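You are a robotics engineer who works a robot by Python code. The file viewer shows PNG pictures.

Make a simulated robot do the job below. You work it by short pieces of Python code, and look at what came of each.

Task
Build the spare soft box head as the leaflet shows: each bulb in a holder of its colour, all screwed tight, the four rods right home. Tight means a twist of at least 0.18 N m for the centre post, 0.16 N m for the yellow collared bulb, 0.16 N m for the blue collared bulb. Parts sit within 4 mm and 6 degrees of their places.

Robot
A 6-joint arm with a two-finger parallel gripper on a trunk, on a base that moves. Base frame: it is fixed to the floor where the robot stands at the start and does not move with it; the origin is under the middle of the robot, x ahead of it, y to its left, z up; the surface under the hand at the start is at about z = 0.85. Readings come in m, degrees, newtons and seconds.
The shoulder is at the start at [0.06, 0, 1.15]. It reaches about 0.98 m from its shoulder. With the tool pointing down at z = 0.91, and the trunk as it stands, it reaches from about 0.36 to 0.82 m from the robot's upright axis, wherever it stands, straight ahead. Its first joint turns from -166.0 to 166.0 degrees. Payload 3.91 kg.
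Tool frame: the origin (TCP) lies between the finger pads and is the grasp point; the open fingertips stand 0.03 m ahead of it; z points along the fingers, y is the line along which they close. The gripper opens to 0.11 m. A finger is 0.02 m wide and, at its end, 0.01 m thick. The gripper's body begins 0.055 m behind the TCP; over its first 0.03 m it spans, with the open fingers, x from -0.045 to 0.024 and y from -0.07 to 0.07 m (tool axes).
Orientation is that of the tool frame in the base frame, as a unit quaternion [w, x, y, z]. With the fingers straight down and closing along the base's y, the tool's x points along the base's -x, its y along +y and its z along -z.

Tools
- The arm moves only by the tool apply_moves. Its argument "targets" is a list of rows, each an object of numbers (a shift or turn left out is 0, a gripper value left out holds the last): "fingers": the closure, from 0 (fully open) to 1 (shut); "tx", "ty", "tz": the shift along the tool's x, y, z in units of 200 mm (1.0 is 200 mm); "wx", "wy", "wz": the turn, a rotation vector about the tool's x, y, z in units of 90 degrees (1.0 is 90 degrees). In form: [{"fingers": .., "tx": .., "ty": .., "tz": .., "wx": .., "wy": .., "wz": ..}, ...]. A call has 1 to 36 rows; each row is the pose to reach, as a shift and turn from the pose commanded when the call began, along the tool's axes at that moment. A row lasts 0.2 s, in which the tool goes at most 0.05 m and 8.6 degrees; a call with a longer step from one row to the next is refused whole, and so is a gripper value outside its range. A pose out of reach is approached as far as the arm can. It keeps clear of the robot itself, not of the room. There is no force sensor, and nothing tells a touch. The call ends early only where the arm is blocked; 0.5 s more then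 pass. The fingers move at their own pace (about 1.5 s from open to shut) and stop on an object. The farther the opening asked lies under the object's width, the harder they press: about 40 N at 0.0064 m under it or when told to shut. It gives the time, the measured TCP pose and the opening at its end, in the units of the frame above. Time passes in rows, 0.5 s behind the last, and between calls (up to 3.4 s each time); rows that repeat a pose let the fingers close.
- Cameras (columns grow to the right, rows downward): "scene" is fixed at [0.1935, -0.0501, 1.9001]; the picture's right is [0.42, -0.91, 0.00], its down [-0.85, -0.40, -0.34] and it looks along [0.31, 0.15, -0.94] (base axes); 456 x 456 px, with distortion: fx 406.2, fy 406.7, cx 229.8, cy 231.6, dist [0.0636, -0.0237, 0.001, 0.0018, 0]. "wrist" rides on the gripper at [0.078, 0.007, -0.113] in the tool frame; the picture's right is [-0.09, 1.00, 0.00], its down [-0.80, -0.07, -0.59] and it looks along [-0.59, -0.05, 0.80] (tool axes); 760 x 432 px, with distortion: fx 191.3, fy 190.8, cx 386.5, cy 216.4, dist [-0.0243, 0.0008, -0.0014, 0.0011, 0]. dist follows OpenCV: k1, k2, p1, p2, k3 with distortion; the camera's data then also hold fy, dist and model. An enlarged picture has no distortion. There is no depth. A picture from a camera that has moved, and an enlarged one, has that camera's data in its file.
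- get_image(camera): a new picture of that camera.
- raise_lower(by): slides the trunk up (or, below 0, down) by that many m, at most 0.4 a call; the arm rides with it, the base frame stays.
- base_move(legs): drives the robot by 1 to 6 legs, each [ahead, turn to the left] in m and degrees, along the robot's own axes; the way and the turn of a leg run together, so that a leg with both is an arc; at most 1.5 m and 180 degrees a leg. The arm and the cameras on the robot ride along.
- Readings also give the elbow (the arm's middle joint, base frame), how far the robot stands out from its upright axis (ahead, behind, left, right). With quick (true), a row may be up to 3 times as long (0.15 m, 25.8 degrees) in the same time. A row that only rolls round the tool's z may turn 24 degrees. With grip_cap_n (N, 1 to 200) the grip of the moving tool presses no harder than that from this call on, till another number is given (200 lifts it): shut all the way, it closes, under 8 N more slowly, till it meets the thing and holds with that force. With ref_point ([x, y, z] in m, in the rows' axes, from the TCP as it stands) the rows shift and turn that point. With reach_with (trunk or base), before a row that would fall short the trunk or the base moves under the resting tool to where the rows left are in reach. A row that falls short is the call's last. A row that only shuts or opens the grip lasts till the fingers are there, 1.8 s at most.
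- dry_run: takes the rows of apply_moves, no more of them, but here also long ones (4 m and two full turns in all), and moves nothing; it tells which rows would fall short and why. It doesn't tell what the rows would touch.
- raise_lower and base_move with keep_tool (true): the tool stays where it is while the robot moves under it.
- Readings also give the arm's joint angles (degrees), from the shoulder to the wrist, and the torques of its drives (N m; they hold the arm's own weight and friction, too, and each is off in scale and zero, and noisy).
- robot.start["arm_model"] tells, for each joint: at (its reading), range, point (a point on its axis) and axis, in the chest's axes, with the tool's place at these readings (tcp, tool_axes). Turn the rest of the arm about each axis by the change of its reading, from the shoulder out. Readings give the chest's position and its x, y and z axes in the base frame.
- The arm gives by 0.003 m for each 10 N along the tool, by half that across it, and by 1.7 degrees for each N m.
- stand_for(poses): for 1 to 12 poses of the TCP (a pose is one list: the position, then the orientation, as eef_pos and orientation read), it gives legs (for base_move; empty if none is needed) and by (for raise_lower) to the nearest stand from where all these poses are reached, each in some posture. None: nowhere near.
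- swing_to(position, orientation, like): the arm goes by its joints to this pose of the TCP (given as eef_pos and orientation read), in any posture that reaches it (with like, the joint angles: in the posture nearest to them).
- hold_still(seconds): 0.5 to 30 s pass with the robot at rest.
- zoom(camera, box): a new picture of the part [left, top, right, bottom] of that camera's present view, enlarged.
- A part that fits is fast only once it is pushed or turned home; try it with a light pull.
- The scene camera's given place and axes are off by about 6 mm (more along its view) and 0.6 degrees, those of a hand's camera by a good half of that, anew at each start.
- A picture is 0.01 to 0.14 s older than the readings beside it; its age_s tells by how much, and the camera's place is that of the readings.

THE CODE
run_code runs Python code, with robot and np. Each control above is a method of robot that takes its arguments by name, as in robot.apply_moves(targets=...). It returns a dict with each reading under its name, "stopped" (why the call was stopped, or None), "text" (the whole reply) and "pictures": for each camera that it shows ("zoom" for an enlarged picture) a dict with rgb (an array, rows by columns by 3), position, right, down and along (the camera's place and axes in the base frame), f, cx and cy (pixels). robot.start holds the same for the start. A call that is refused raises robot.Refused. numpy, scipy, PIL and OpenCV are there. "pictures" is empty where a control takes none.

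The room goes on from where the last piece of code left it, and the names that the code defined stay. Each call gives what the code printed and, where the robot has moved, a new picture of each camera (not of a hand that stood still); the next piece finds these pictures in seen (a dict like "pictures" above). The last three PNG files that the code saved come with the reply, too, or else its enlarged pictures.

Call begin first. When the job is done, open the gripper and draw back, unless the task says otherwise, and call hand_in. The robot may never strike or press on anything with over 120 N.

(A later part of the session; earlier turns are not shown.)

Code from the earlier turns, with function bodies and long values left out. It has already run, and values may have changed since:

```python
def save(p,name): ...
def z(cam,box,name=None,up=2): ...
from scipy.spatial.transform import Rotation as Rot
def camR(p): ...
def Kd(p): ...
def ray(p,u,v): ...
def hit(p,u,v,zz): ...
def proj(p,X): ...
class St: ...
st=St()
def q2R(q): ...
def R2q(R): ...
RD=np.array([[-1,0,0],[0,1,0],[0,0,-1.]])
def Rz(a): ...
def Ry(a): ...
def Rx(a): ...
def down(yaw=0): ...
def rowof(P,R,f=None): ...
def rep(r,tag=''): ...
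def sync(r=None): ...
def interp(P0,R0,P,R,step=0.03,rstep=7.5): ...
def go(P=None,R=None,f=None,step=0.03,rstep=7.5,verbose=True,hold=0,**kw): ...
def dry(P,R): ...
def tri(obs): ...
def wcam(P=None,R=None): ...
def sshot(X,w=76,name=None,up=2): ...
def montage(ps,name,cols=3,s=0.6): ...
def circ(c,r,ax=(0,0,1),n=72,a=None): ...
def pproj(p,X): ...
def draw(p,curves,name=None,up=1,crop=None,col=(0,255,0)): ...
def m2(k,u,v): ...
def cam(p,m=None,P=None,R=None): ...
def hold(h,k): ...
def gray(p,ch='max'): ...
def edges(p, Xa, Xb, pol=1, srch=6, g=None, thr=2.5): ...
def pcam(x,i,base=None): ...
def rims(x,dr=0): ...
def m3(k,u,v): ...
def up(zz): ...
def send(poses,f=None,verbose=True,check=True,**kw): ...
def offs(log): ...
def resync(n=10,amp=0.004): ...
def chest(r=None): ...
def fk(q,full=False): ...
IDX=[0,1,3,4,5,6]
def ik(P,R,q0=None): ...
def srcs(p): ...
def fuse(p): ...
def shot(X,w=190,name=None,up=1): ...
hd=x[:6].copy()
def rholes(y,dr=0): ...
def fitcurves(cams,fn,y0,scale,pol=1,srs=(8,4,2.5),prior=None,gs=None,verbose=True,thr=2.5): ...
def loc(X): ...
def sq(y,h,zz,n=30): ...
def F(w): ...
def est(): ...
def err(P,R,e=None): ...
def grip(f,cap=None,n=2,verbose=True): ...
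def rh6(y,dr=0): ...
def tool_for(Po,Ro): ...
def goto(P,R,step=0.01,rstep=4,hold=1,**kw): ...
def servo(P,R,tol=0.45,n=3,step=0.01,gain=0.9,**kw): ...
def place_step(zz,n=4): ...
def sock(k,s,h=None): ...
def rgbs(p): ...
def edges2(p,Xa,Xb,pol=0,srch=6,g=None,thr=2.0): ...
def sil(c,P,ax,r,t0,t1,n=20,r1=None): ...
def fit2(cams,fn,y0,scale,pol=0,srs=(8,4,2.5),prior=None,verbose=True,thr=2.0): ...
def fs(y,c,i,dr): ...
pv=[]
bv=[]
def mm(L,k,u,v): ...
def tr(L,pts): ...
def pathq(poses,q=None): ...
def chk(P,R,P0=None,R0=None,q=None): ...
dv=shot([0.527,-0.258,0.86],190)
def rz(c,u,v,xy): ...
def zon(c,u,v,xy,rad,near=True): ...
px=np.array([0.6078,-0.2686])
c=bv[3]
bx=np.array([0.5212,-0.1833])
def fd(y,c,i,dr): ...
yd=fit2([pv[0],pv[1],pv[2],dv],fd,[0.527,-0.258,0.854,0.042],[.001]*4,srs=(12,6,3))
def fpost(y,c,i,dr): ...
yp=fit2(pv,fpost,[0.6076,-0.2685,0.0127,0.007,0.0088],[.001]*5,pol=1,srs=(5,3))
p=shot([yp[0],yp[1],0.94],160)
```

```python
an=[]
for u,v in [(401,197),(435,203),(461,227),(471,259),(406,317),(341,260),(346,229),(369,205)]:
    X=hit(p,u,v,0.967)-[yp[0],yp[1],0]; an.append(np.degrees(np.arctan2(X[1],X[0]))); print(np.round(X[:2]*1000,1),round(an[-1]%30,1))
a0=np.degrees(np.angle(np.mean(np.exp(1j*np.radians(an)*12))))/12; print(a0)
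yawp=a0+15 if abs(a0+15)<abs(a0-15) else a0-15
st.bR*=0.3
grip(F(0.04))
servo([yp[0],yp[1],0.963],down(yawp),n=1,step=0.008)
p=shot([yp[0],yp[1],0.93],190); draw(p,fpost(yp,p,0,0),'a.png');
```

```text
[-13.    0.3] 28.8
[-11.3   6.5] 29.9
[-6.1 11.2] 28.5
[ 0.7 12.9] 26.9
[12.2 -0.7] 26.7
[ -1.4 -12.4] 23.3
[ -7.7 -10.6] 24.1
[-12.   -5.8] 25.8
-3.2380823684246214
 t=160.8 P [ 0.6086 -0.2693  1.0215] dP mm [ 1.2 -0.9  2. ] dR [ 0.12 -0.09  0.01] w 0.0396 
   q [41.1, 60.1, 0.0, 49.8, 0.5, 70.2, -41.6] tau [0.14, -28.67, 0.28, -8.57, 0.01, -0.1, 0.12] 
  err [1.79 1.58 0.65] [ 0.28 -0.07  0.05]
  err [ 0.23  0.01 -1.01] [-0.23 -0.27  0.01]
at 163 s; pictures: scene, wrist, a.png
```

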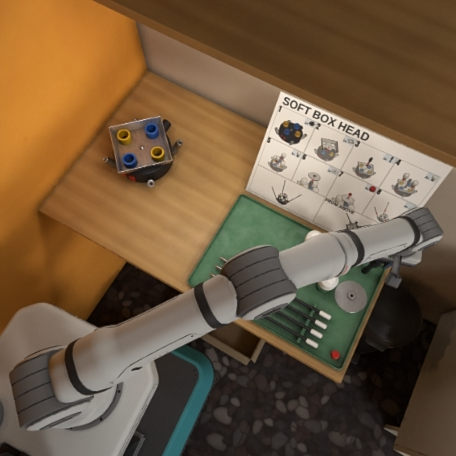

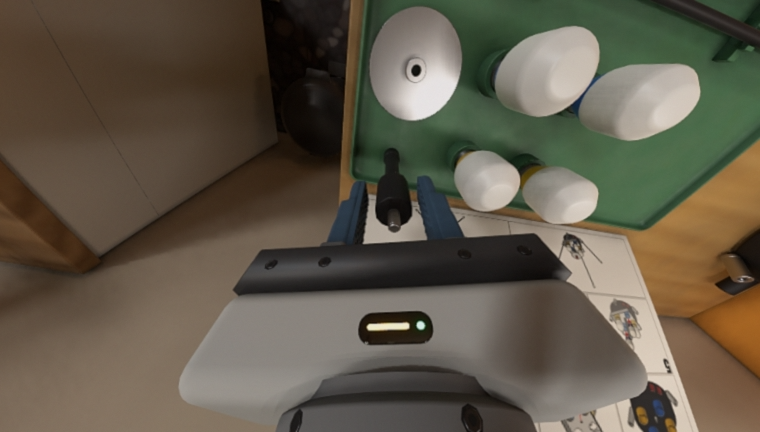

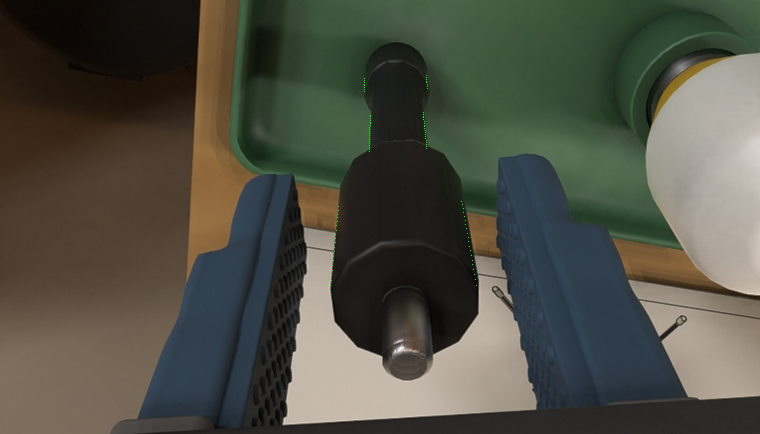

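```python
p_before=p
grip(1.0,cap=20,n=4)
p1=shot(st.P+st.R[:,2]*0.033,190)
go(st.P+[0,0,0.03],step=0.008,hold=2)
p2=shot(st.P+st.R[:,2]*0.033,190)
print(err([yp[0],yp[1],0.963],down(yawp),(p1['cP'],p1['cR'])))
def toolcam(p):
    return cam(p,P=np.zeros(3),R=np.eye(3))
def fpost_t(y,c,i,dr):
    # tool frame: y = x,y of knob top centre, z of knob top, tilt x,y (deg)
    P=np.array(y[:3]); ax=np.array([np.radians(y[3]),np.radians(y[4]),1.]); ax/=np.linalg.norm(ax)
    al=np.linspace(-1.2,1.2,15)
    return sil(c,P,ax,0.0127+dr,0.003,0.033)+sil(c,P,ax,0.0068+dr,0.066,0.08,n=10)+[circ(P+ax*0.1135,0.0088+dr,ax,a=al)]+[circ(P-ax*0.0145,0.0037+dr,ax,a=al+np.pi)]
def intool(p,X): return p['cR'].T@(np.array(X)-p['cP'])
y0=np.r_[intool(p_before,[yp[0],yp[1],0.967]),0,0]; print(y0)
montage([draw(toolcam(q),fpost_t(y0,toolcam(q),0,0)) for q in (p_before,p1,p2)],'a.png',2,1)
```

```text
t=165.1 P [ 0.6088 -0.2682  0.9616] dP mm [ 3.   1.6 -0.3] dR [-0.02 -0.31  0.06] w 0.025 
   q [41.0, 63.6, 0.0, 52.2, 0.0, 63.9, -53.5] tau [0.28, -29.59, 0.41, -8.15, -0.02, -0.11, 0.13] 
 t=166.7 P [ 0.6076 -0.2694  0.992 ] dP mm [1.8 0.4 0.1] dR [-0.02 -0.31  0.06] w 0.025 
   q [41.1, 61.4, 0.0, 51.7, 0.0, 66.5, -53.5] tau [0.0, -29.84, 0.32, -8.41, -0.02, -0.08, 0.15] 
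(array([ 0.1991, -0.2802, -1.7169]), array([-0.1994, -0.2306,  0.0344]))
[ 0.0002  0.     -0.005   0.      0.    ]
at 167 s; pictures: scene, wrist, a.png
```

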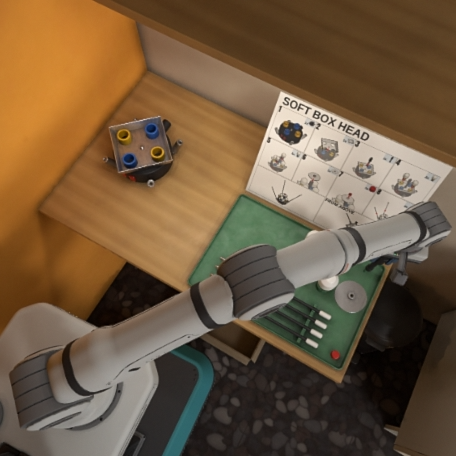

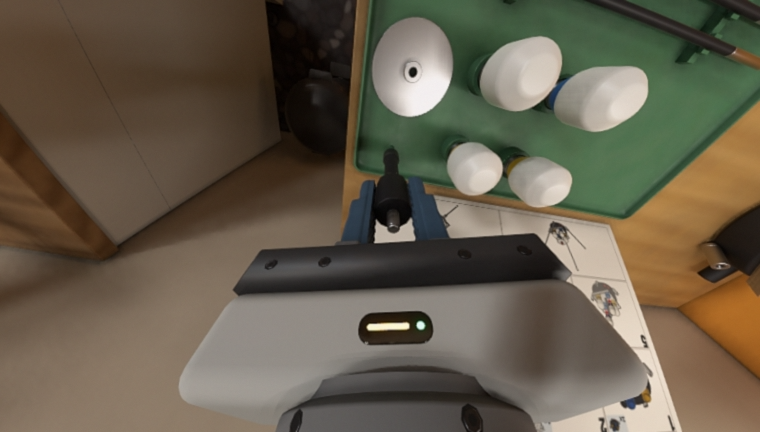

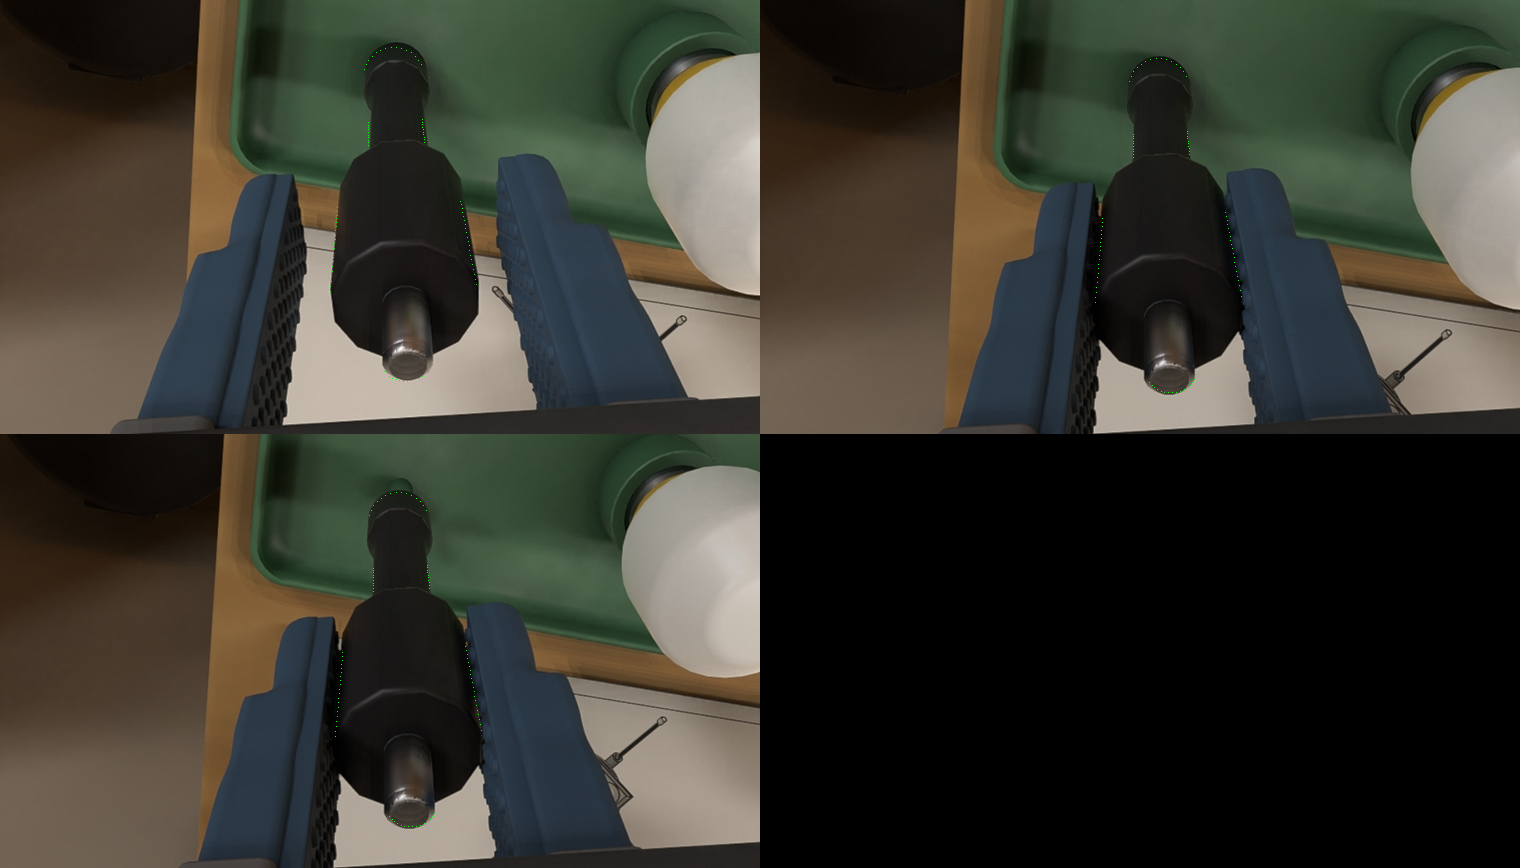

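```python
def fpt(y,c,i,dr):
    L=fpost_t(y,c,i,dr); P=np.array(y[:3]); ax=np.array([np.radians(y[3]),np.radians(y[4]),1.]); ax/=np.linalg.norm(ax)
    return L[2:]+sil(c,P,ax,0.00385+dr,-0.002,-0.013,n=10)[:0]+[circ(P+ax*0.038,0.0127+dr,ax,a=np.linspace(-.5,.5,7))][:0]
def foot(y): 
    ax=np.array([np.radians(y[3]),np.radians(y[4]),1.]); return np.array(y[:3])+ax*0.114
for q in (p_before,p1,p2):
    y=fit2([toolcam(q)],fpt,y0,[.001]*3+[.5,.5],pol=1,srs=(7,4),prior=[.001,.001,.0005,1,1]); print('  foot',foot(y)*1000,'expected',intool(q,[yp[0],yp[1],0.853])*1000)
ypost=y
go(st.P+[-0.02,0.02,0.10],step=0.015,verbose=False)
go([0.56,0.1,1.10],down(45),verbose=False)
go([0.62,0.38,1.10],down(90),verbose=False)
st.bP[:]=0;st.bR[:]=0
go([hd[0],hd[1],1.07],down(170),step=0.015,hold=3)
p=shot([hd[0],hd[1],0.93],220); 
h2=fit2([p],lambda y,c,i,dr:rims(np.r_[y[:2],hd[2:]],dr)[:3],hd[:2],[.001]*2,pol=1,srs=(5,3))
draw(p,rims(hd),'a.png');
```

```text
fit [ 0.0005  0.0002 -0.005   0.5617  0.2946] rms 0.18 n 55
  foot [  1.622    0.8256 109.0076] expected [  0.6362   0.568  108.9824]
fit [ 0.0001 -0.0003 -0.0051  0.5067  0.2688] rms 0.20 n 55
  foot [  1.0633   0.2167 108.8752] expected [  0.4873   0.7729 108.2797]
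fit [ 0.     -0.0003 -0.0051  0.5081  0.2773] rms 0.19 n 55
  foot [  1.0581   0.2249 108.8863] expected [ -0.1188   1.5655 138.8225]
 t=176.8 P [0.6502 0.4244 1.0713] dP mm [-2.1  0.4  1.3] dR [-0.1   0.12 -0.1 ] w 0.025 
   q [-20.5, 39.9, 0.0, 80.9, 0.1, 59.3, -150.1] tau [0.22, -24.42, 0.18, -7.7, -0.02, -0.03, 0.23] 
fit [0.6521 0.4237] rms 0.20 n 95
at 177 s; pictures: scene, wrist, a.png
```

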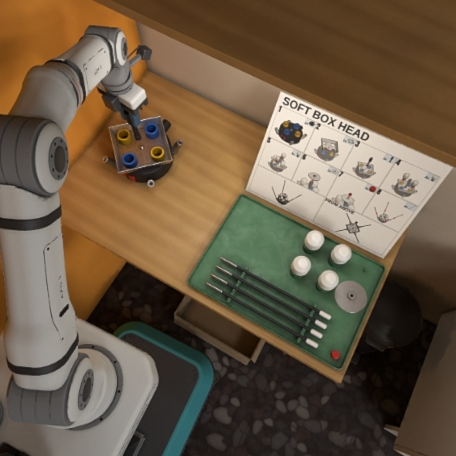

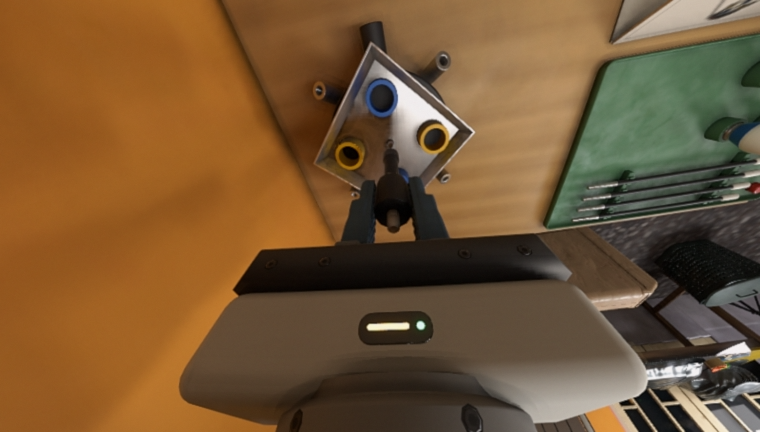

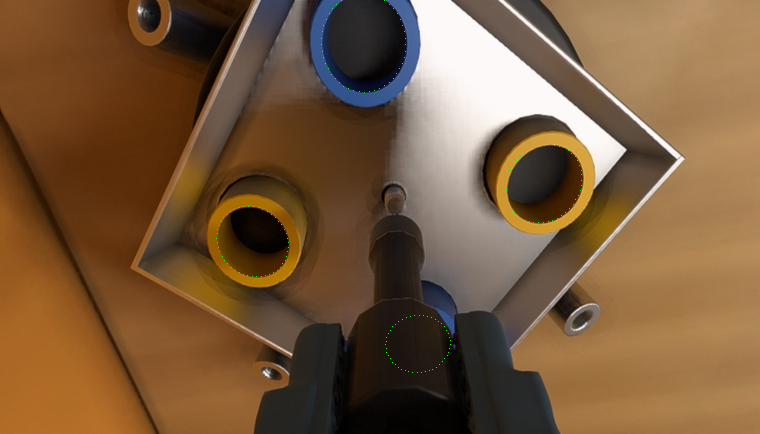

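```python
FT=np.array([0.0003,0.0,0.109])
def atfoot(zz,yaw,off=None,c=None):
    R=down(yaw); c=hd[:2] if c is None else c
    return np.array([c[0],c[1],zz])-R@(FT if off is None else off),R
servo(*atfoot(0.9255,175),n=2,step=0.006)
p=shot([hd[0],hd[1],0.92],127)
draw(p,[circ([hd[0],hd[1],0.9225],0.0038,n=24),circ([hd[0],hd[1],0.910],0.0038,n=24),circ([hd[0],hd[1],0.9255],0.0088,n=24)],'a.png')
sshot([hd[0],hd[1],0.93],50,'b.png'); rep(st.last)
```

```text
err [-0.74  0.88 -1.78] [0.01 0.03 0.01]
  err [-0.55 -0.11  0.09] [ 0.04  0.05 -0.02]
 t=179.3 P [0.6513 0.4235 1.0348] dP mm [-1.4  0.2 -1.3] dR [ 0.02  0.14 -0.04] w 0.025 
   q [-20.4, 42.3, 0.0, 82.5, 0.1, 55.2, -155.3] tau [0.39, -24.78, 0.39, -7.86, 0.04, -0.09, 0.14]
at 179 s; pictures: scene, wrist, a.png, b.png
```

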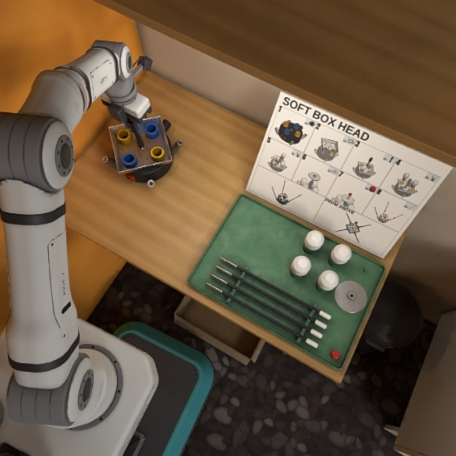

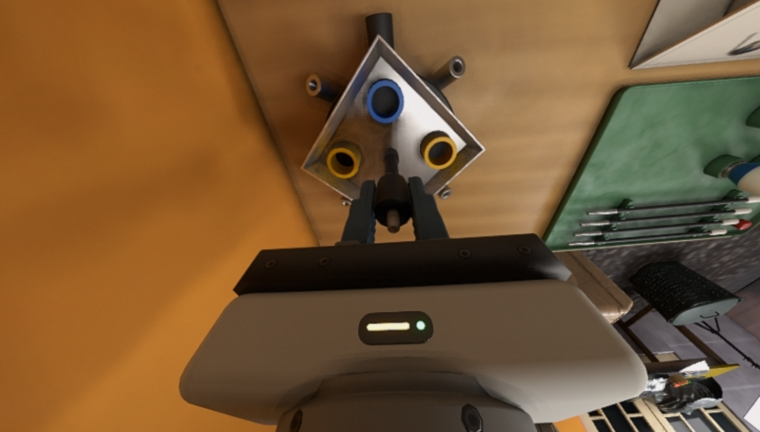

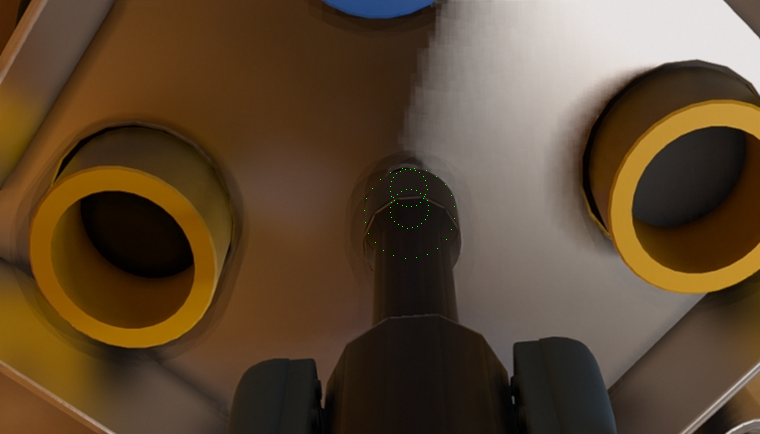

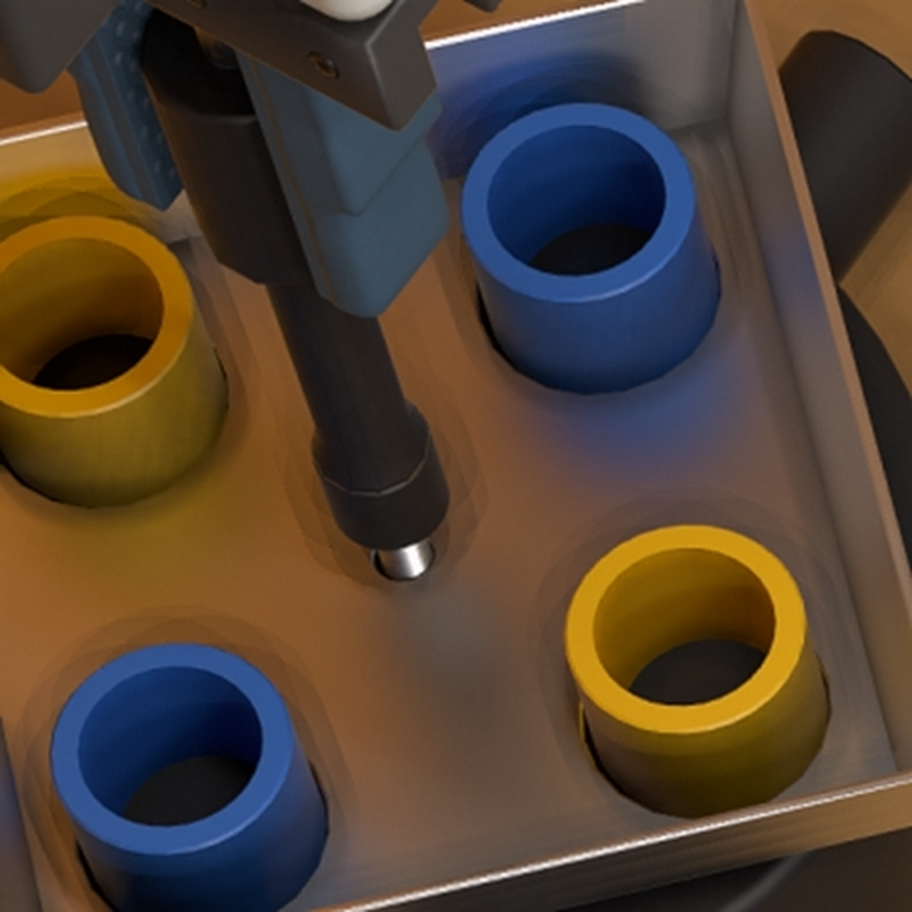

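```python
def stat(P,R,tag=''):
    e,w=err(np.array(P),R); t=st.last['joint torques']
    print(tag,'err',np.round(e,1),np.round(w,2),'tau',[t[i] for i in IDX],'q7',st.last['joint angles'][6],'w',st.last['grip_width']); return e,w,t
for zz in [0.9235,0.9215,0.9195,0.9175,0.9155]:
    P,R=atfoot(zz,175); goto(P,R,step=0.002,verbose=False); e,w,t=stat(P,R,'%.4f'%zz)
    if t[1]>-21.5: break
p=shot([hd[0],hd[1],0.96],190,'a.png'); sshot([hd[0],hd[1],0.93],50,'b.png',1);
```

```text
0.9235 err [-0.5 -0.   0.5] [ 0.01  0.19 -0.01] tau [0.03, -24.44, -8.01, 0.0, -0.23, 0.2] q7 -155.3 w 0.025
0.9215 err [0.6 0.1 1.3] [0.03 0.07 0.02] tau [0.3, -24.87, -7.62, 0.0, -0.14, 0.16] q7 -155.3 w 0.025
0.9195 err [-0.1 -0.1  1.2] [0.02 0.18 0.02] tau [0.28, -24.58, -7.43, -0.02, -0.28, 0.15] q7 -155.3 w 0.025
0.9175 err [0.3 0.3 2.2] [ 0.03  0.19 -0.02] tau [0.19, -24.68, -8.25, -0.05, -0.17, 0.17] q7 -155.3 w 0.025
0.9155 err [ 0.3 -0.9  2.3] [ 0.17  0.07 -0.04] tau [0.3, -24.16, -8.06, -0.27, -0.1, 0.22] q7 -155.5 w 0.025
at 182 s; pictures: scene, wrist, a.png, b.png
```

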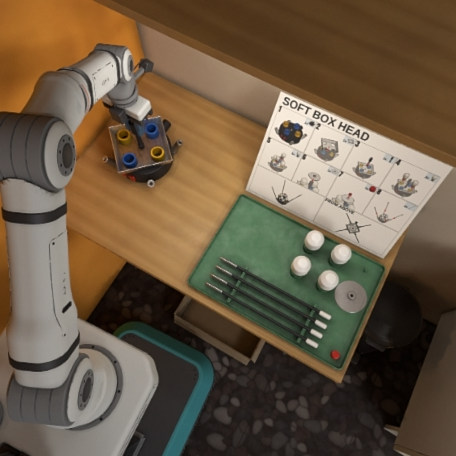

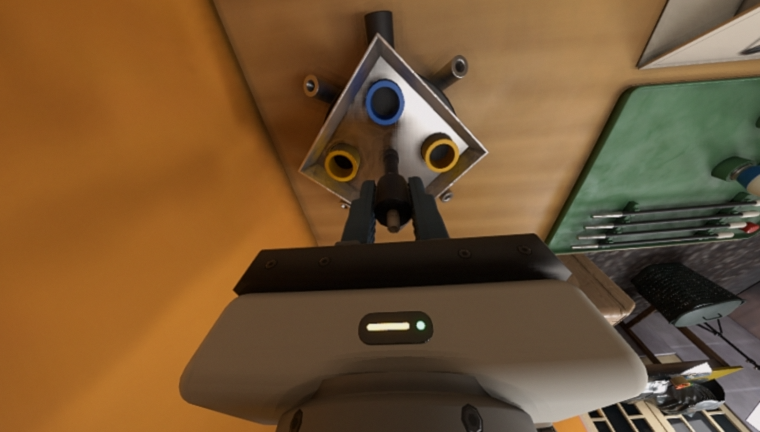

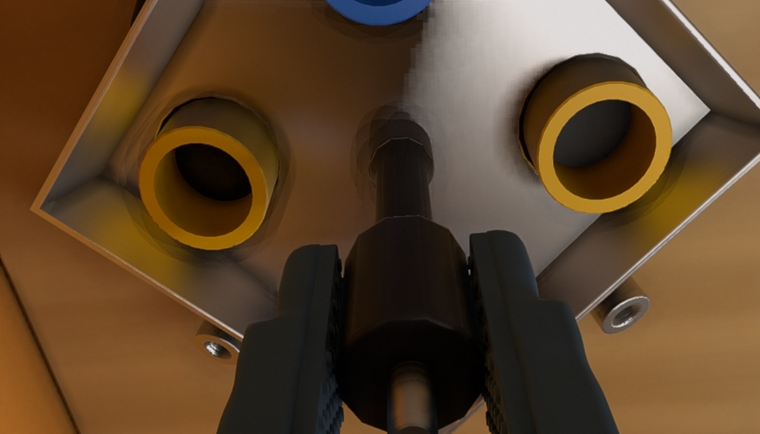

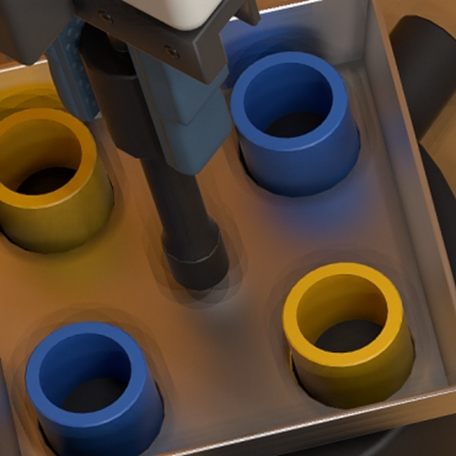

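```python
for zz in [0.914,0.9125,0.911]:
    P,R=atfoot(zz,175); goto(P,R,step=0.002,verbose=False); e,w,t=stat(P,R,'%.4f'%zz)
    if t[1]>-21.8: break
p=shot([hd[0],hd[1],0.96],190,'a.png'); sshot([hd[0],hd[1],0.93],50,'b.png',1);
```

```text
0.9140 err [-0.7  0.1  1.6] [-0.03 -0.04  0.02] tau [1.1, -25.0, -8.56, 0.01, -0.21, 0.11] q7 -155.2 w 0.025
0.9125 err [-0.6  0.1  3.1] [0.05 0.03 0.03] tau [1.82, -23.47, -7.16, -0.41, -0.57, 0.1] q7 -155.3 w 0.025
0.9110 err [-0.6  0.1  4.6] [0.06 0.02 0.03] tau [2.05, -20.4, -6.23, -0.43, -0.56, 0.14] q7 -155.3 w 0.025
at 184 s; pictures: scene, wrist, a.png, b.png
```

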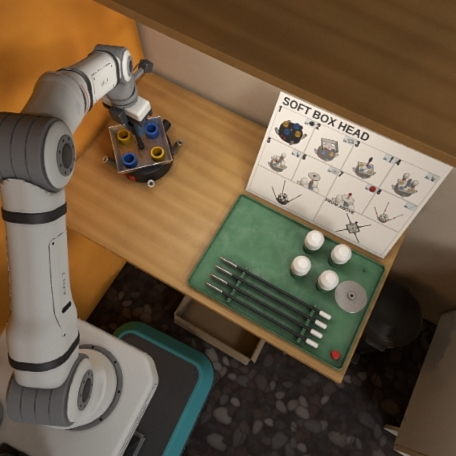

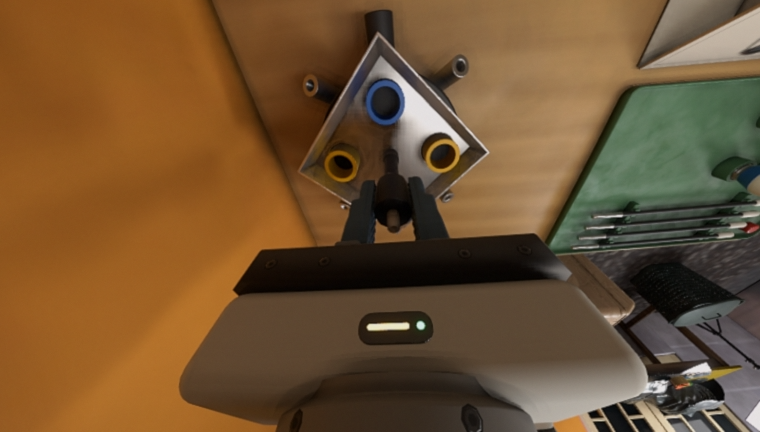

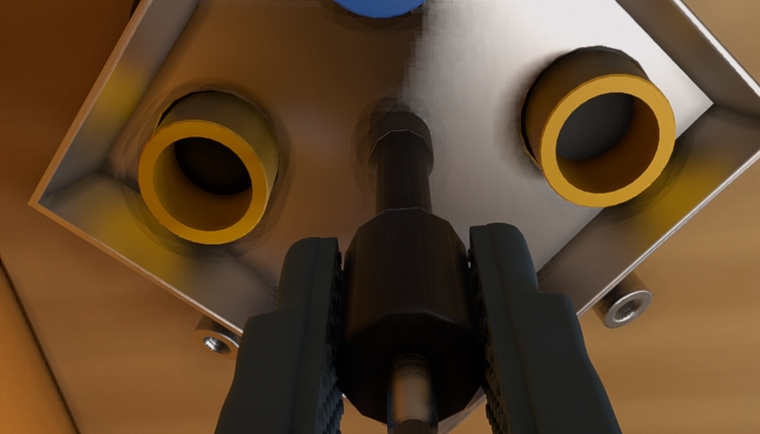

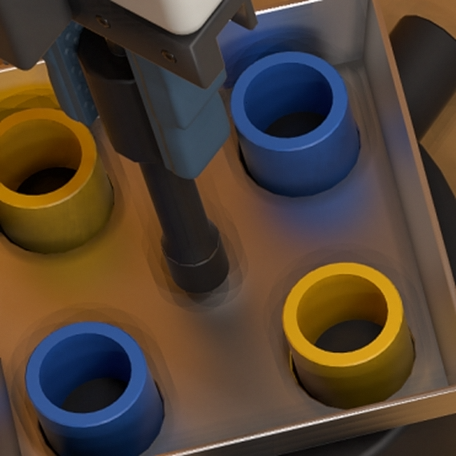

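```python
st.bP+=np.array([0,-0.0004,0])
st.yaw=175
def turn(to,zz,off,c=None,rstep=8,**kw):
    n=max(1,int(np.ceil(abs(to-st.yaw)/rstep))); L=[]
    for yw in np.linspace(st.yaw,to,n+1)[1:]:
        P,R=atfoot(zz,yw,off,c); L.append((P-st.bP,Rot.from_rotvec(-st.bR,degrees=True).as_matrix()@R))
    for i in range(0,len(L),36): send(L[i:i+36],verbose=False,**kw)
    st.yaw=to
    return atfoot(zz,to,off,c)
for k in range(8):
    P,R=turn(st.yaw-40,0.9112,FT,grip_cap_n=12); e,w,t=stat(P,R,'%d'%st.yaw)
    if t[6]>0.33: break
p=shot([hd[0],hd[1],0.96],190,'a.png'); sshot([hd[0],hd[1],0.93],50,'b.png',1);
```

```text
135 err [-0.2  0.2  4.4] [-0.12  0.02  0.29] tau [0.64, -21.74, -7.39, -0.11, -0.65, 0.08] q7 -115.4 w 0.0255
95 err [-0.1  0.2  4.2] [0.   0.01 0.21] tau [2.19, -22.08, -5.52, -0.29, 0.05, 0.14] q7 -75.3 w 0.0255
55 err [0.4 0.4 4.3] [-0.   -0.04  0.32] tau [1.65, -20.42, -4.93, -0.3, 0.14, 0.19] q7 -35.5 w 0.0255
15 err [ 0.6 -0.2  4. ] [-0.04  0.1   0.12] tau [0.38, -22.37, -6.08, 0.12, -0.24, 0.22] q7 4.6 w 0.0255
-25 err [0.5 0.5 3.9] [-0.1   0.09  0.3 ] tau [-0.98, -22.61, -6.13, 0.32, -0.19, 0.2] q7 44.5 w 0.0255
-65 err [ 0.5 -0.5  3.9] [-0.   -0.01 -0.06] tau [-1.37, -22.57, -5.67, 0.39, -0.31, 0.2] q7 84.7 w 0.0255
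-105 err [ 0.1 -0.6  3.7] [-0.02  0.05 -0.08] tau [-1.21, -22.49, -7.16, 0.33, -0.61, 0.21] q7 124.8 w 0.0255
-145 err [-0.2 -0.4  2.9] [-0.06 -0.01  0.09] tau [0.18, -21.86, -6.05, 0.03, -0.42, 0.17] q7 164.7 w 0.0255
at 195 s; pictures: scene, wrist, a.png, b.png
```

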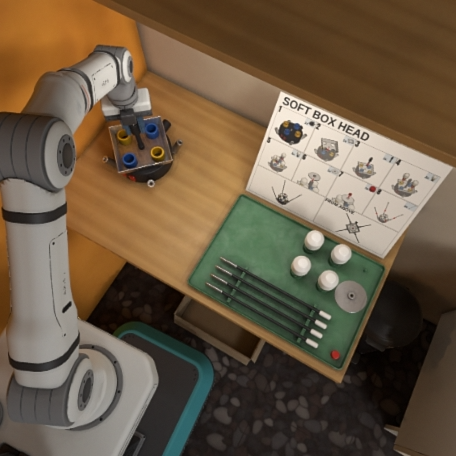

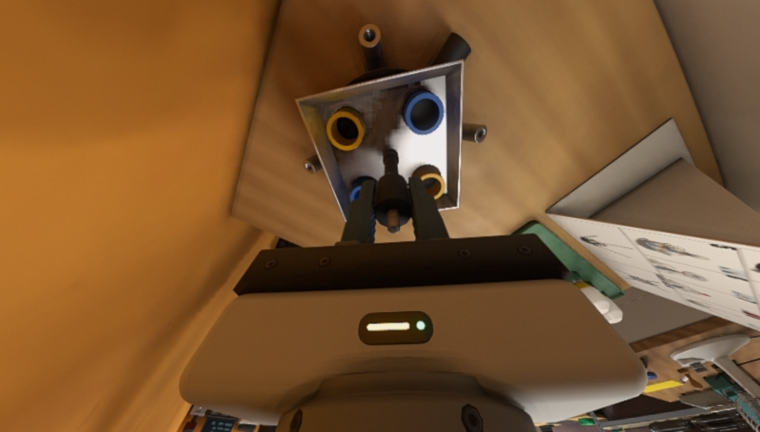

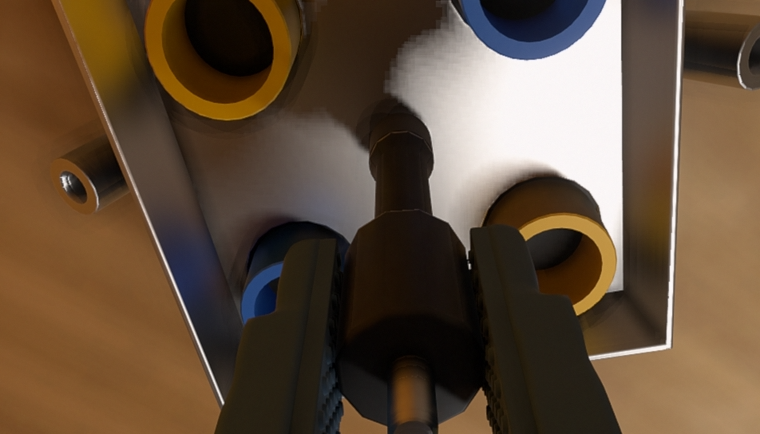

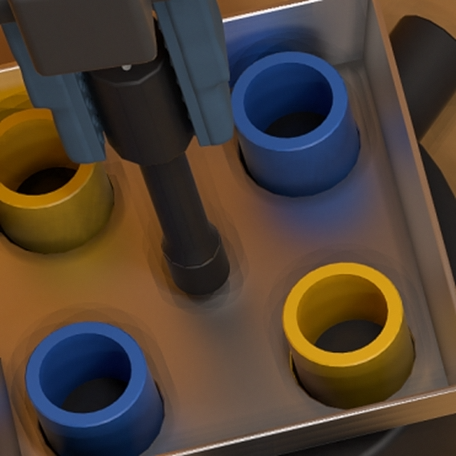

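```python
P,R=atfoot(0.9165,st.yaw); goto(P,R,step=0.002,verbose=False); stat(P,R,'pull')
P,R=atfoot(0.9135,st.yaw); goto(P,R,step=0.002,verbose=False); stat(P,R,'rest')
grip(F(0.040),n=3,verbose=False)
st.bP[:]=0
Z0=np.array([0,0,0.109])
def spin(to,zz,off,c=None):
    # pure roll, fast
    P,R=atfoot(zz,st.yaw,off,c); goto(P,R,hold=0,verbose=False)
    P0=st.P.copy();R0=st.R.copy(); d=st.yaw-to; n=max(1,int(np.ceil(abs(d)/20)))
    send([(P0,R0@Rz(d*k/n)) for k in range(1,n+1)],verbose=False); st.yaw=to
    return atfoot(zz,to,off,c)
P,R=spin(185,0.9135,Z0); servo(P,R,n=2)
p=shot([hd[0],hd[1],0.99],190,'a.png')
```

```text
pull err [-0.5 -0.4 -2. ] [-0.06 -0.    0.09] tau [-0.22, -28.56, -9.88, 0.03, -0.46, 0.17] q7 164.7 w 0.0255
rest err [-0.3 -0.4  0.8] [-0.06  0.    0.15] tau [-0.03, -27.31, -8.92, 0.01, -0.59, 0.11] q7 164.6 w 0.0255
would fall short: row 10, 11, 12, 13, 14, 15, 16, 17 (row 10: joint 6 at its end (1 is at the shoulder); short by 0.002 m and 157.0 degrees; another posture of the arm reaches the last pose; with reach_with the robot looks for a place from which the rows are in reach)
Traceback (most recent call last):
  File "code51", line 12, in <module>
    P,R=spin(185,0.9135,Z0); servo(P,R,n=2)
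        ~~~~^^^^^^^^^^^^^^^
  File "code51", line 10, in spin
    send([(P0,R0@Rz(d*k/n)) for k in range(1,n+1)],verbose=False); st.yaw=to
    ~~~~^^^^^^^^^^^^^^^^^^^^^^^^^^^^^^^^^^^^^^^^^^^^^^^^^^^^^^^^^
  File "code21", line 7, in send
    print(d['text']); raise RuntimeError('dry run')
                      ^^^^^^^^^^^^^^^^^^^^^^^^^^^^^
RuntimeError: dry run
at 198 s; pictures: scene, wrist, 349_zoom.png, 352_zoom.png
```

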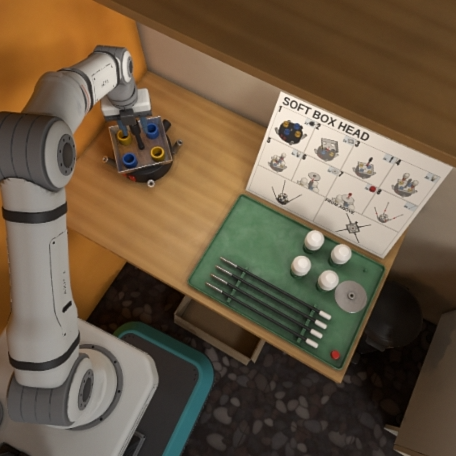

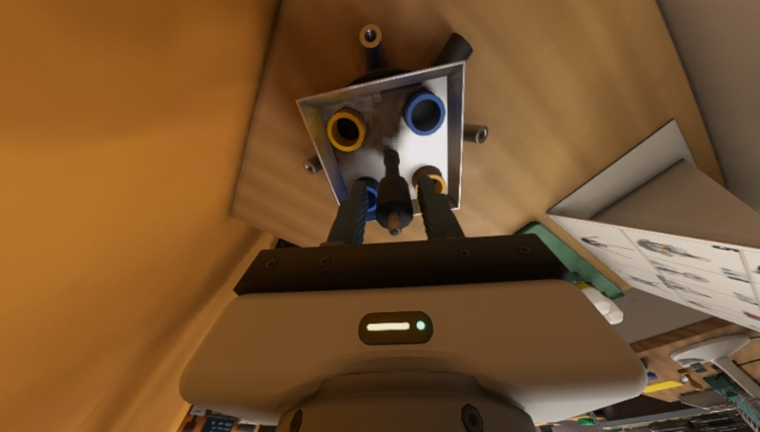

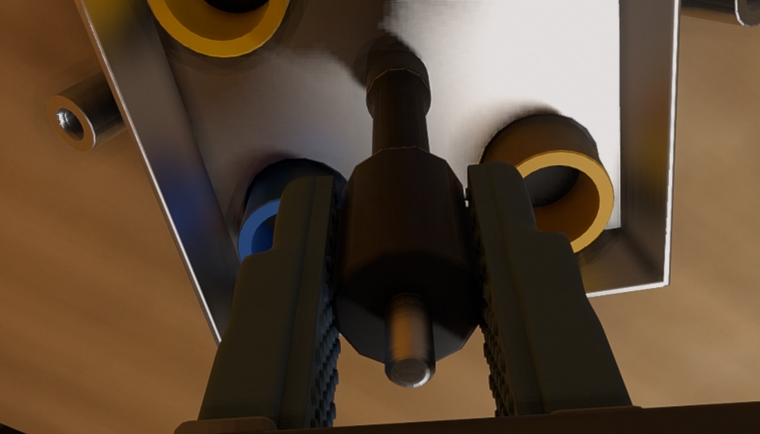

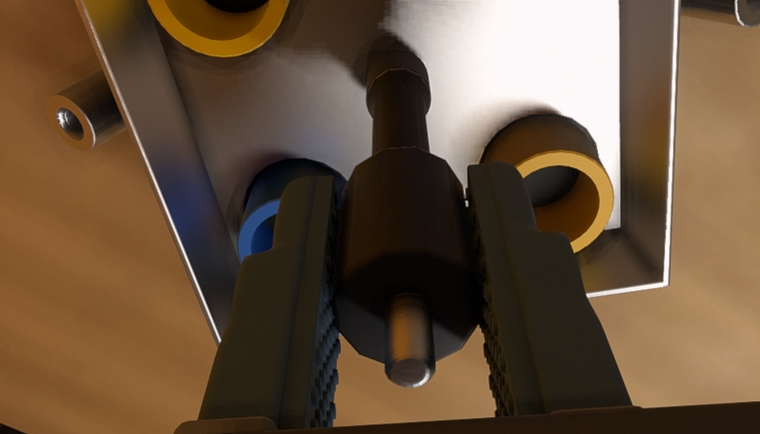

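```python
def spin(to,zz,off,c=None):
    P,R=atfoot(zz,st.yaw,off,c); goto(P,R,hold=0,verbose=False)
    D=st.yaw-to; m=int(np.ceil(abs(D)/170))
    for j in range(m):
        P0=st.P.copy();R0=st.R.copy(); d=D/m; n=max(1,int(np.ceil(abs(d)/20)))
        send([(P0,R0@Rz(d*k/n)) for k in range(1,n+1)],verbose=False)
    st.yaw=to
    return atfoot(zz,to,off,c)
P,R=spin(185,0.9135,Z0); servo(P,R,n=2); rep(st.last)
p=shot([hd[0],hd[1],0.99],190,'a.png')
```

```text
err [-1.35  1.1  -0.23] [-0.11  0.04  0.16]
  err [0.21 0.87 0.08] [-0.08  0.02  0.15]
  err [ 0.03 -0.38  0.27] [-0.08 -0.01 -0.29]
 t=205.3 P [0.6519 0.4236 1.0231] dP mm [-1.4  1.4  0.5] dR [-0.27  0.08 -0.01] w 0.0401 
   q [-20.4, 43.3, 0.0, 82.7, -0.1, 54.0, -164.9] tau [0.21, -25.02, 0.48, -7.44, -0.05, -0.04, 0.21]
at 205 s; pictures: scene, wrist, a.png
```

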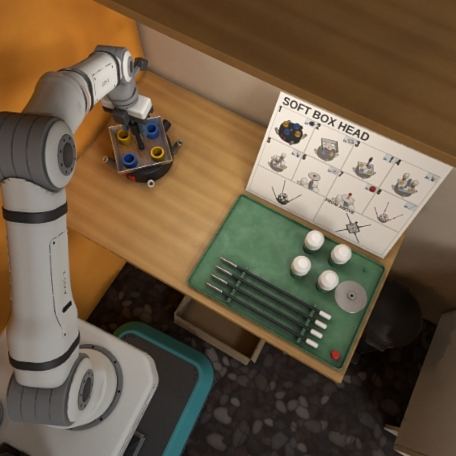

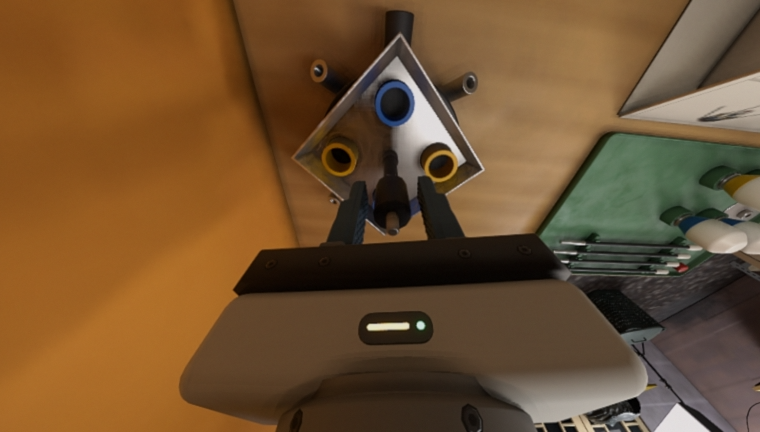

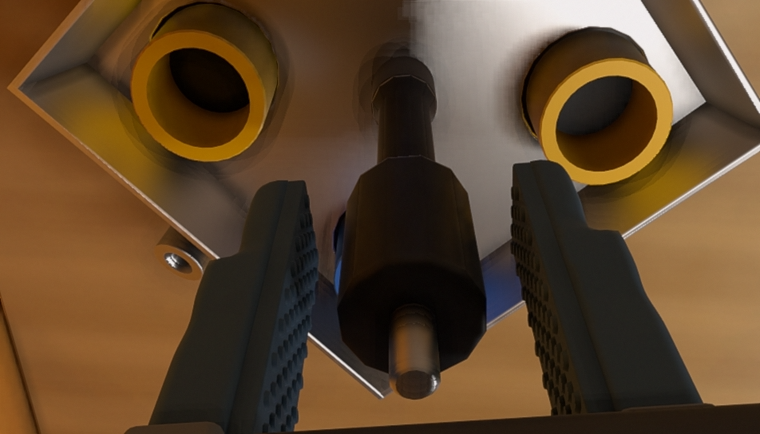

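```python
def stroke(to,z0,pitch,off,c=None,dstep=30,lim=0.34,pre=0.0008,cap=None):
    y0=st.yaw; out=[]
    while st.yaw>to+1e-6:
        nx=max(to,st.yaw-dstep); zz=z0-pre-pitch*(y0-nx)/360
        P,R=turn(nx,zz,off,c,**({} if cap is None else dict(grip_cap_n=cap)))
        e,w=err(P,R); t=st.last['joint torques']
        print('%4d z %.1f'%(nx,zz*1000+e[2]),'exy',np.round(e[:2],1),'eyaw %.2f'%w[2],'tau',[t[i] for i in IDX],'w',st.last['grip_width'])
        if t[6]>lim: return True
    return False
grip(1.0,cap=12,n=4,verbose=False)
st.bP*=0.5; st.bR[:]=0
tight=stroke(-145,0.9135,0.0014,Z0)
p=shot([hd[0],hd[1],0.99],190,'a.png')
```

```text
155 z 913.1 exy [ 0.6 -1. ] eyaw 0.08 tau [2.47, -22.53, -6.21, -0.37, 0.14, 0.09] w 0.0254
 125 z 913.1 exy [ 0.3 -1. ] eyaw -0.12 tau [2.26, -24.09, -6.43, -0.48, 0.08, 0.19] w 0.0254
  95 z 912.8 exy [ 0.  -0.7] eyaw 0.09 tau [1.86, -25.46, -7.48, -0.5, 0.21, 0.2] w 0.0254
  65 z 912.9 exy [0.1 0.1] eyaw 0.07 tau [0.54, -23.69, -6.22, 0.06, 0.24, 0.16] w 0.0254
  35 z 913.0 exy [0.  0.1] eyaw 0.28 tau [0.47, -23.53, -6.13, -0.04, 0.5, 0.17] w 0.0254
   5 z 913.1 exy [-0.  -0.2] eyaw -0.18 tau [0.49, -23.36, -6.27, -0.04, 0.64, 0.19] w 0.0254
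 -25 z 912.5 exy [-0.2  0.1] eyaw 0.18 tau [0.06, -23.89, -7.87, -0.12, -0.13, 0.17] w 0.0254
 -55 z 912.5 exy [-0.5  0.1] eyaw 0.11 tau [0.48, -23.93, -5.74, -0.04, 0.33, 0.18] w 0.0254
 -85 z 912.3 exy [-0.1 -0.5] eyaw 0.00 tau [0.46, -23.76, -7.13, 0.01, -0.09, 0.14] w 0.0254
-115 z 912.4 exy [-0.2 -0.3] eyaw 0.04 tau [0.12, -22.22, -6.09, -0.01, 0.32, 0.17] w 0.0254
-145 z 912.4 exy [-0.4 -0.1] eyaw -0.20 tau [0.57, -23.75, -5.8, -0.1, 0.25, 0.21] w 0.0254
at 221 s; pictures: scene, wrist, a.png
```

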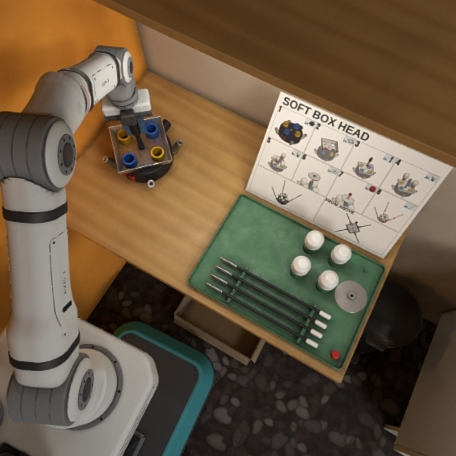

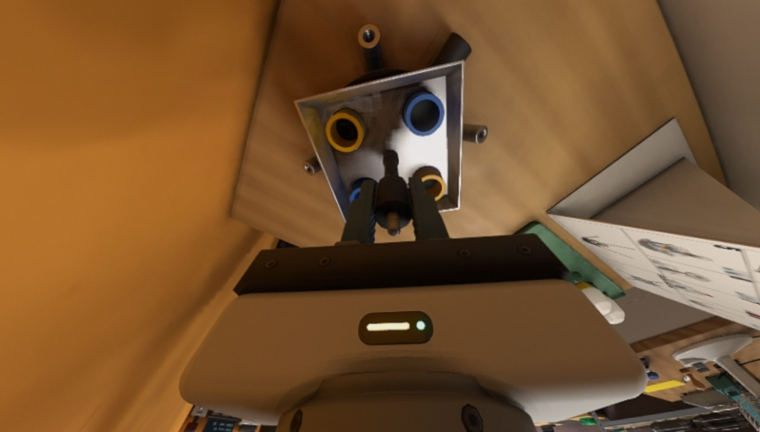

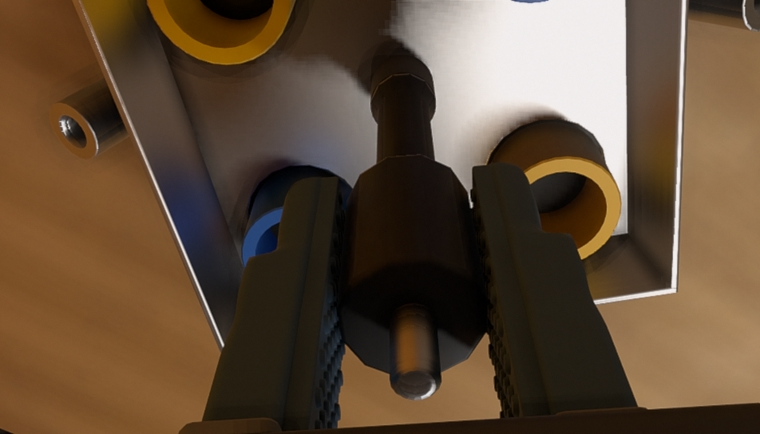

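```python
def regrip(to,zz,off,c=None,wopen=0.040,cap=12):
    grip(F(wopen),n=3,verbose=False)
    P,R=spin(to,zz,off,c); servo(P,R,n=1)
    grip(1.0,cap=cap,n=4,verbose=False); st.bP*=0.5; st.bR[:]=0
zz=0.9128
for k in range(2):
    regrip(185,zz,Z0)
    tight=stroke(-145,zz,0.00125,Z0); zz-=0.00115
    if tight: break
p=shot([hd[0],hd[1],0.99],190,'a.png'); sshot([hd[0],hd[1],0.93],50,'b.png',1);
```

```text
err [-0.46 -0.94  1.38] [-0.06  0.15  0.12]
  err [ 0.2   0.21 -0.19] [-0.1   0.17  0.09]
 155 z 912.3 exy [-0.1  0.7] eyaw 0.39 tau [-1.64, -22.49, -7.16, 0.58, -0.14, 0.22] w 0.0255
 125 z 912.4 exy [-0.4  0.5] eyaw 0.20 tau [-1.57, -24.25, -7.7, 0.46, -0.13, 0.16] w 0.0255
  95 z 912.2 exy [-0.2  0.9] eyaw -0.00 tau [-1.55, -22.17, -6.12, 0.58, 0.37, 0.11] w 0.0255
  65 z 912.4 exy [0.1 0.9] eyaw -0.07 tau [-1.4, -23.26, -6.37, 0.56, -0.15, 0.2] w 0.0255
  35 z 912.0 exy [0.1 0.1] eyaw 0.24 tau [-0.04, -22.64, -5.69, 0.09, 0.52, 0.2] w 0.0255
   5 z 911.7 exy [ 0.1 -0.1] eyaw -0.17 tau [-1.68, -23.8, -5.92, 0.48, 0.29, 0.19] w 0.0255
 -25 z 911.7 exy [0.7 0.1] eyaw -0.09 tau [-1.34, -23.54, -6.31, 0.44, 0.52, 0.17] w 0.0255
 -55 z 911.1 exy [ 0.1 -0.2] eyaw 0.15 tau [-1.63, -22.64, -5.55, 0.46, 0.41, 0.24] w 0.0255
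 -85 z 911.4 exy [ 0.2 -0.3] eyaw 0.25 tau [-1.65, -24.58, -7.15, 0.38, -0.03, 0.01] w 0.0255
-115 z 911.2 exy [-0.2 -0.2] eyaw -0.11 tau [-1.43, -22.97, -5.67, 0.45, 0.29, 0.25] w 0.0255
-145 z 911.0 exy [-0.2 -0.4] eyaw -0.08 tau [-1.66, -24.48, -6.99, 0.52, -0.3, 0.2] w 0.0255
  err [-0.72 -0.39  0.25] [-0.16 -0.02  0.21]
  err [ 0.25  0.59 -0.17] [-0.12 -0.02  0.18]
 155 z 911.2 exy [-0.3 -0.1] eyaw -0.01 tau [-0.05, -22.91, -6.75, -0.1, -0.24, 0.15] w 0.0253
 125 z 912.3 exy [-0.   0.4] eyaw -0.18 tau [-0.19, -22.76, -6.52, 0.03, -0.13, 0.28] w 0.0253
  95 z 911.6 exy [-0.3  0.8] eyaw 0.15 tau [-1.53, -22.45, -6.41, 0.4, -0.13, 0.06] w 0.0253
  65 z 911.5 exy [-0.2  0.1] eyaw 0.03 tau [-1.45, -23.56, -6.03, 0.5, 0.29, 0.18] w 0.0253
  35 z 911.5 exy [0.2 0.4] eyaw 0.09 tau [-0.04, -23.48, -6.19, -0.01, 0.4, 0.21] w 0.0253
   5 z 910.5 exy [0.5 0.3] eyaw -0.18 tau [-1.89, -21.85, -5.64, 0.43, -0.15, 0.17] w 0.0253
 -25 z 910.9 exy [0. 0.] eyaw -0.07 tau [-1.55, -22.8, -6.52, 0.6, -0.03, 0.22] w 0.0253
 -55 z 910.9 exy [-0.1 -0.3] eyaw 0.27 tau [-1.34, -23.22, -6.16, 0.49, -0.21, 0.16] w 0.0253
 -85 z 911.1 exy [-0.2 -0.4] eyaw 0.07 tau [-1.73, -22.89, -6.29, 0.42, -0.13, 0.2] w 0.0253
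-115 z 910.5 exy [-0.2 -0.3] eyaw -0.12 tau [-1.48, -21.1, -6.02, 0.44, -0.02, 0.18] w 0.0253
-145 z 910.9 exy [-0.2 -0.1] eyaw -0.01 tau [-0.09, -22.62, -6.56, 0.09, -0.18, 0.17] w 0.0253
at 266 s; pictures: scene, wrist, a.png, b.png
```

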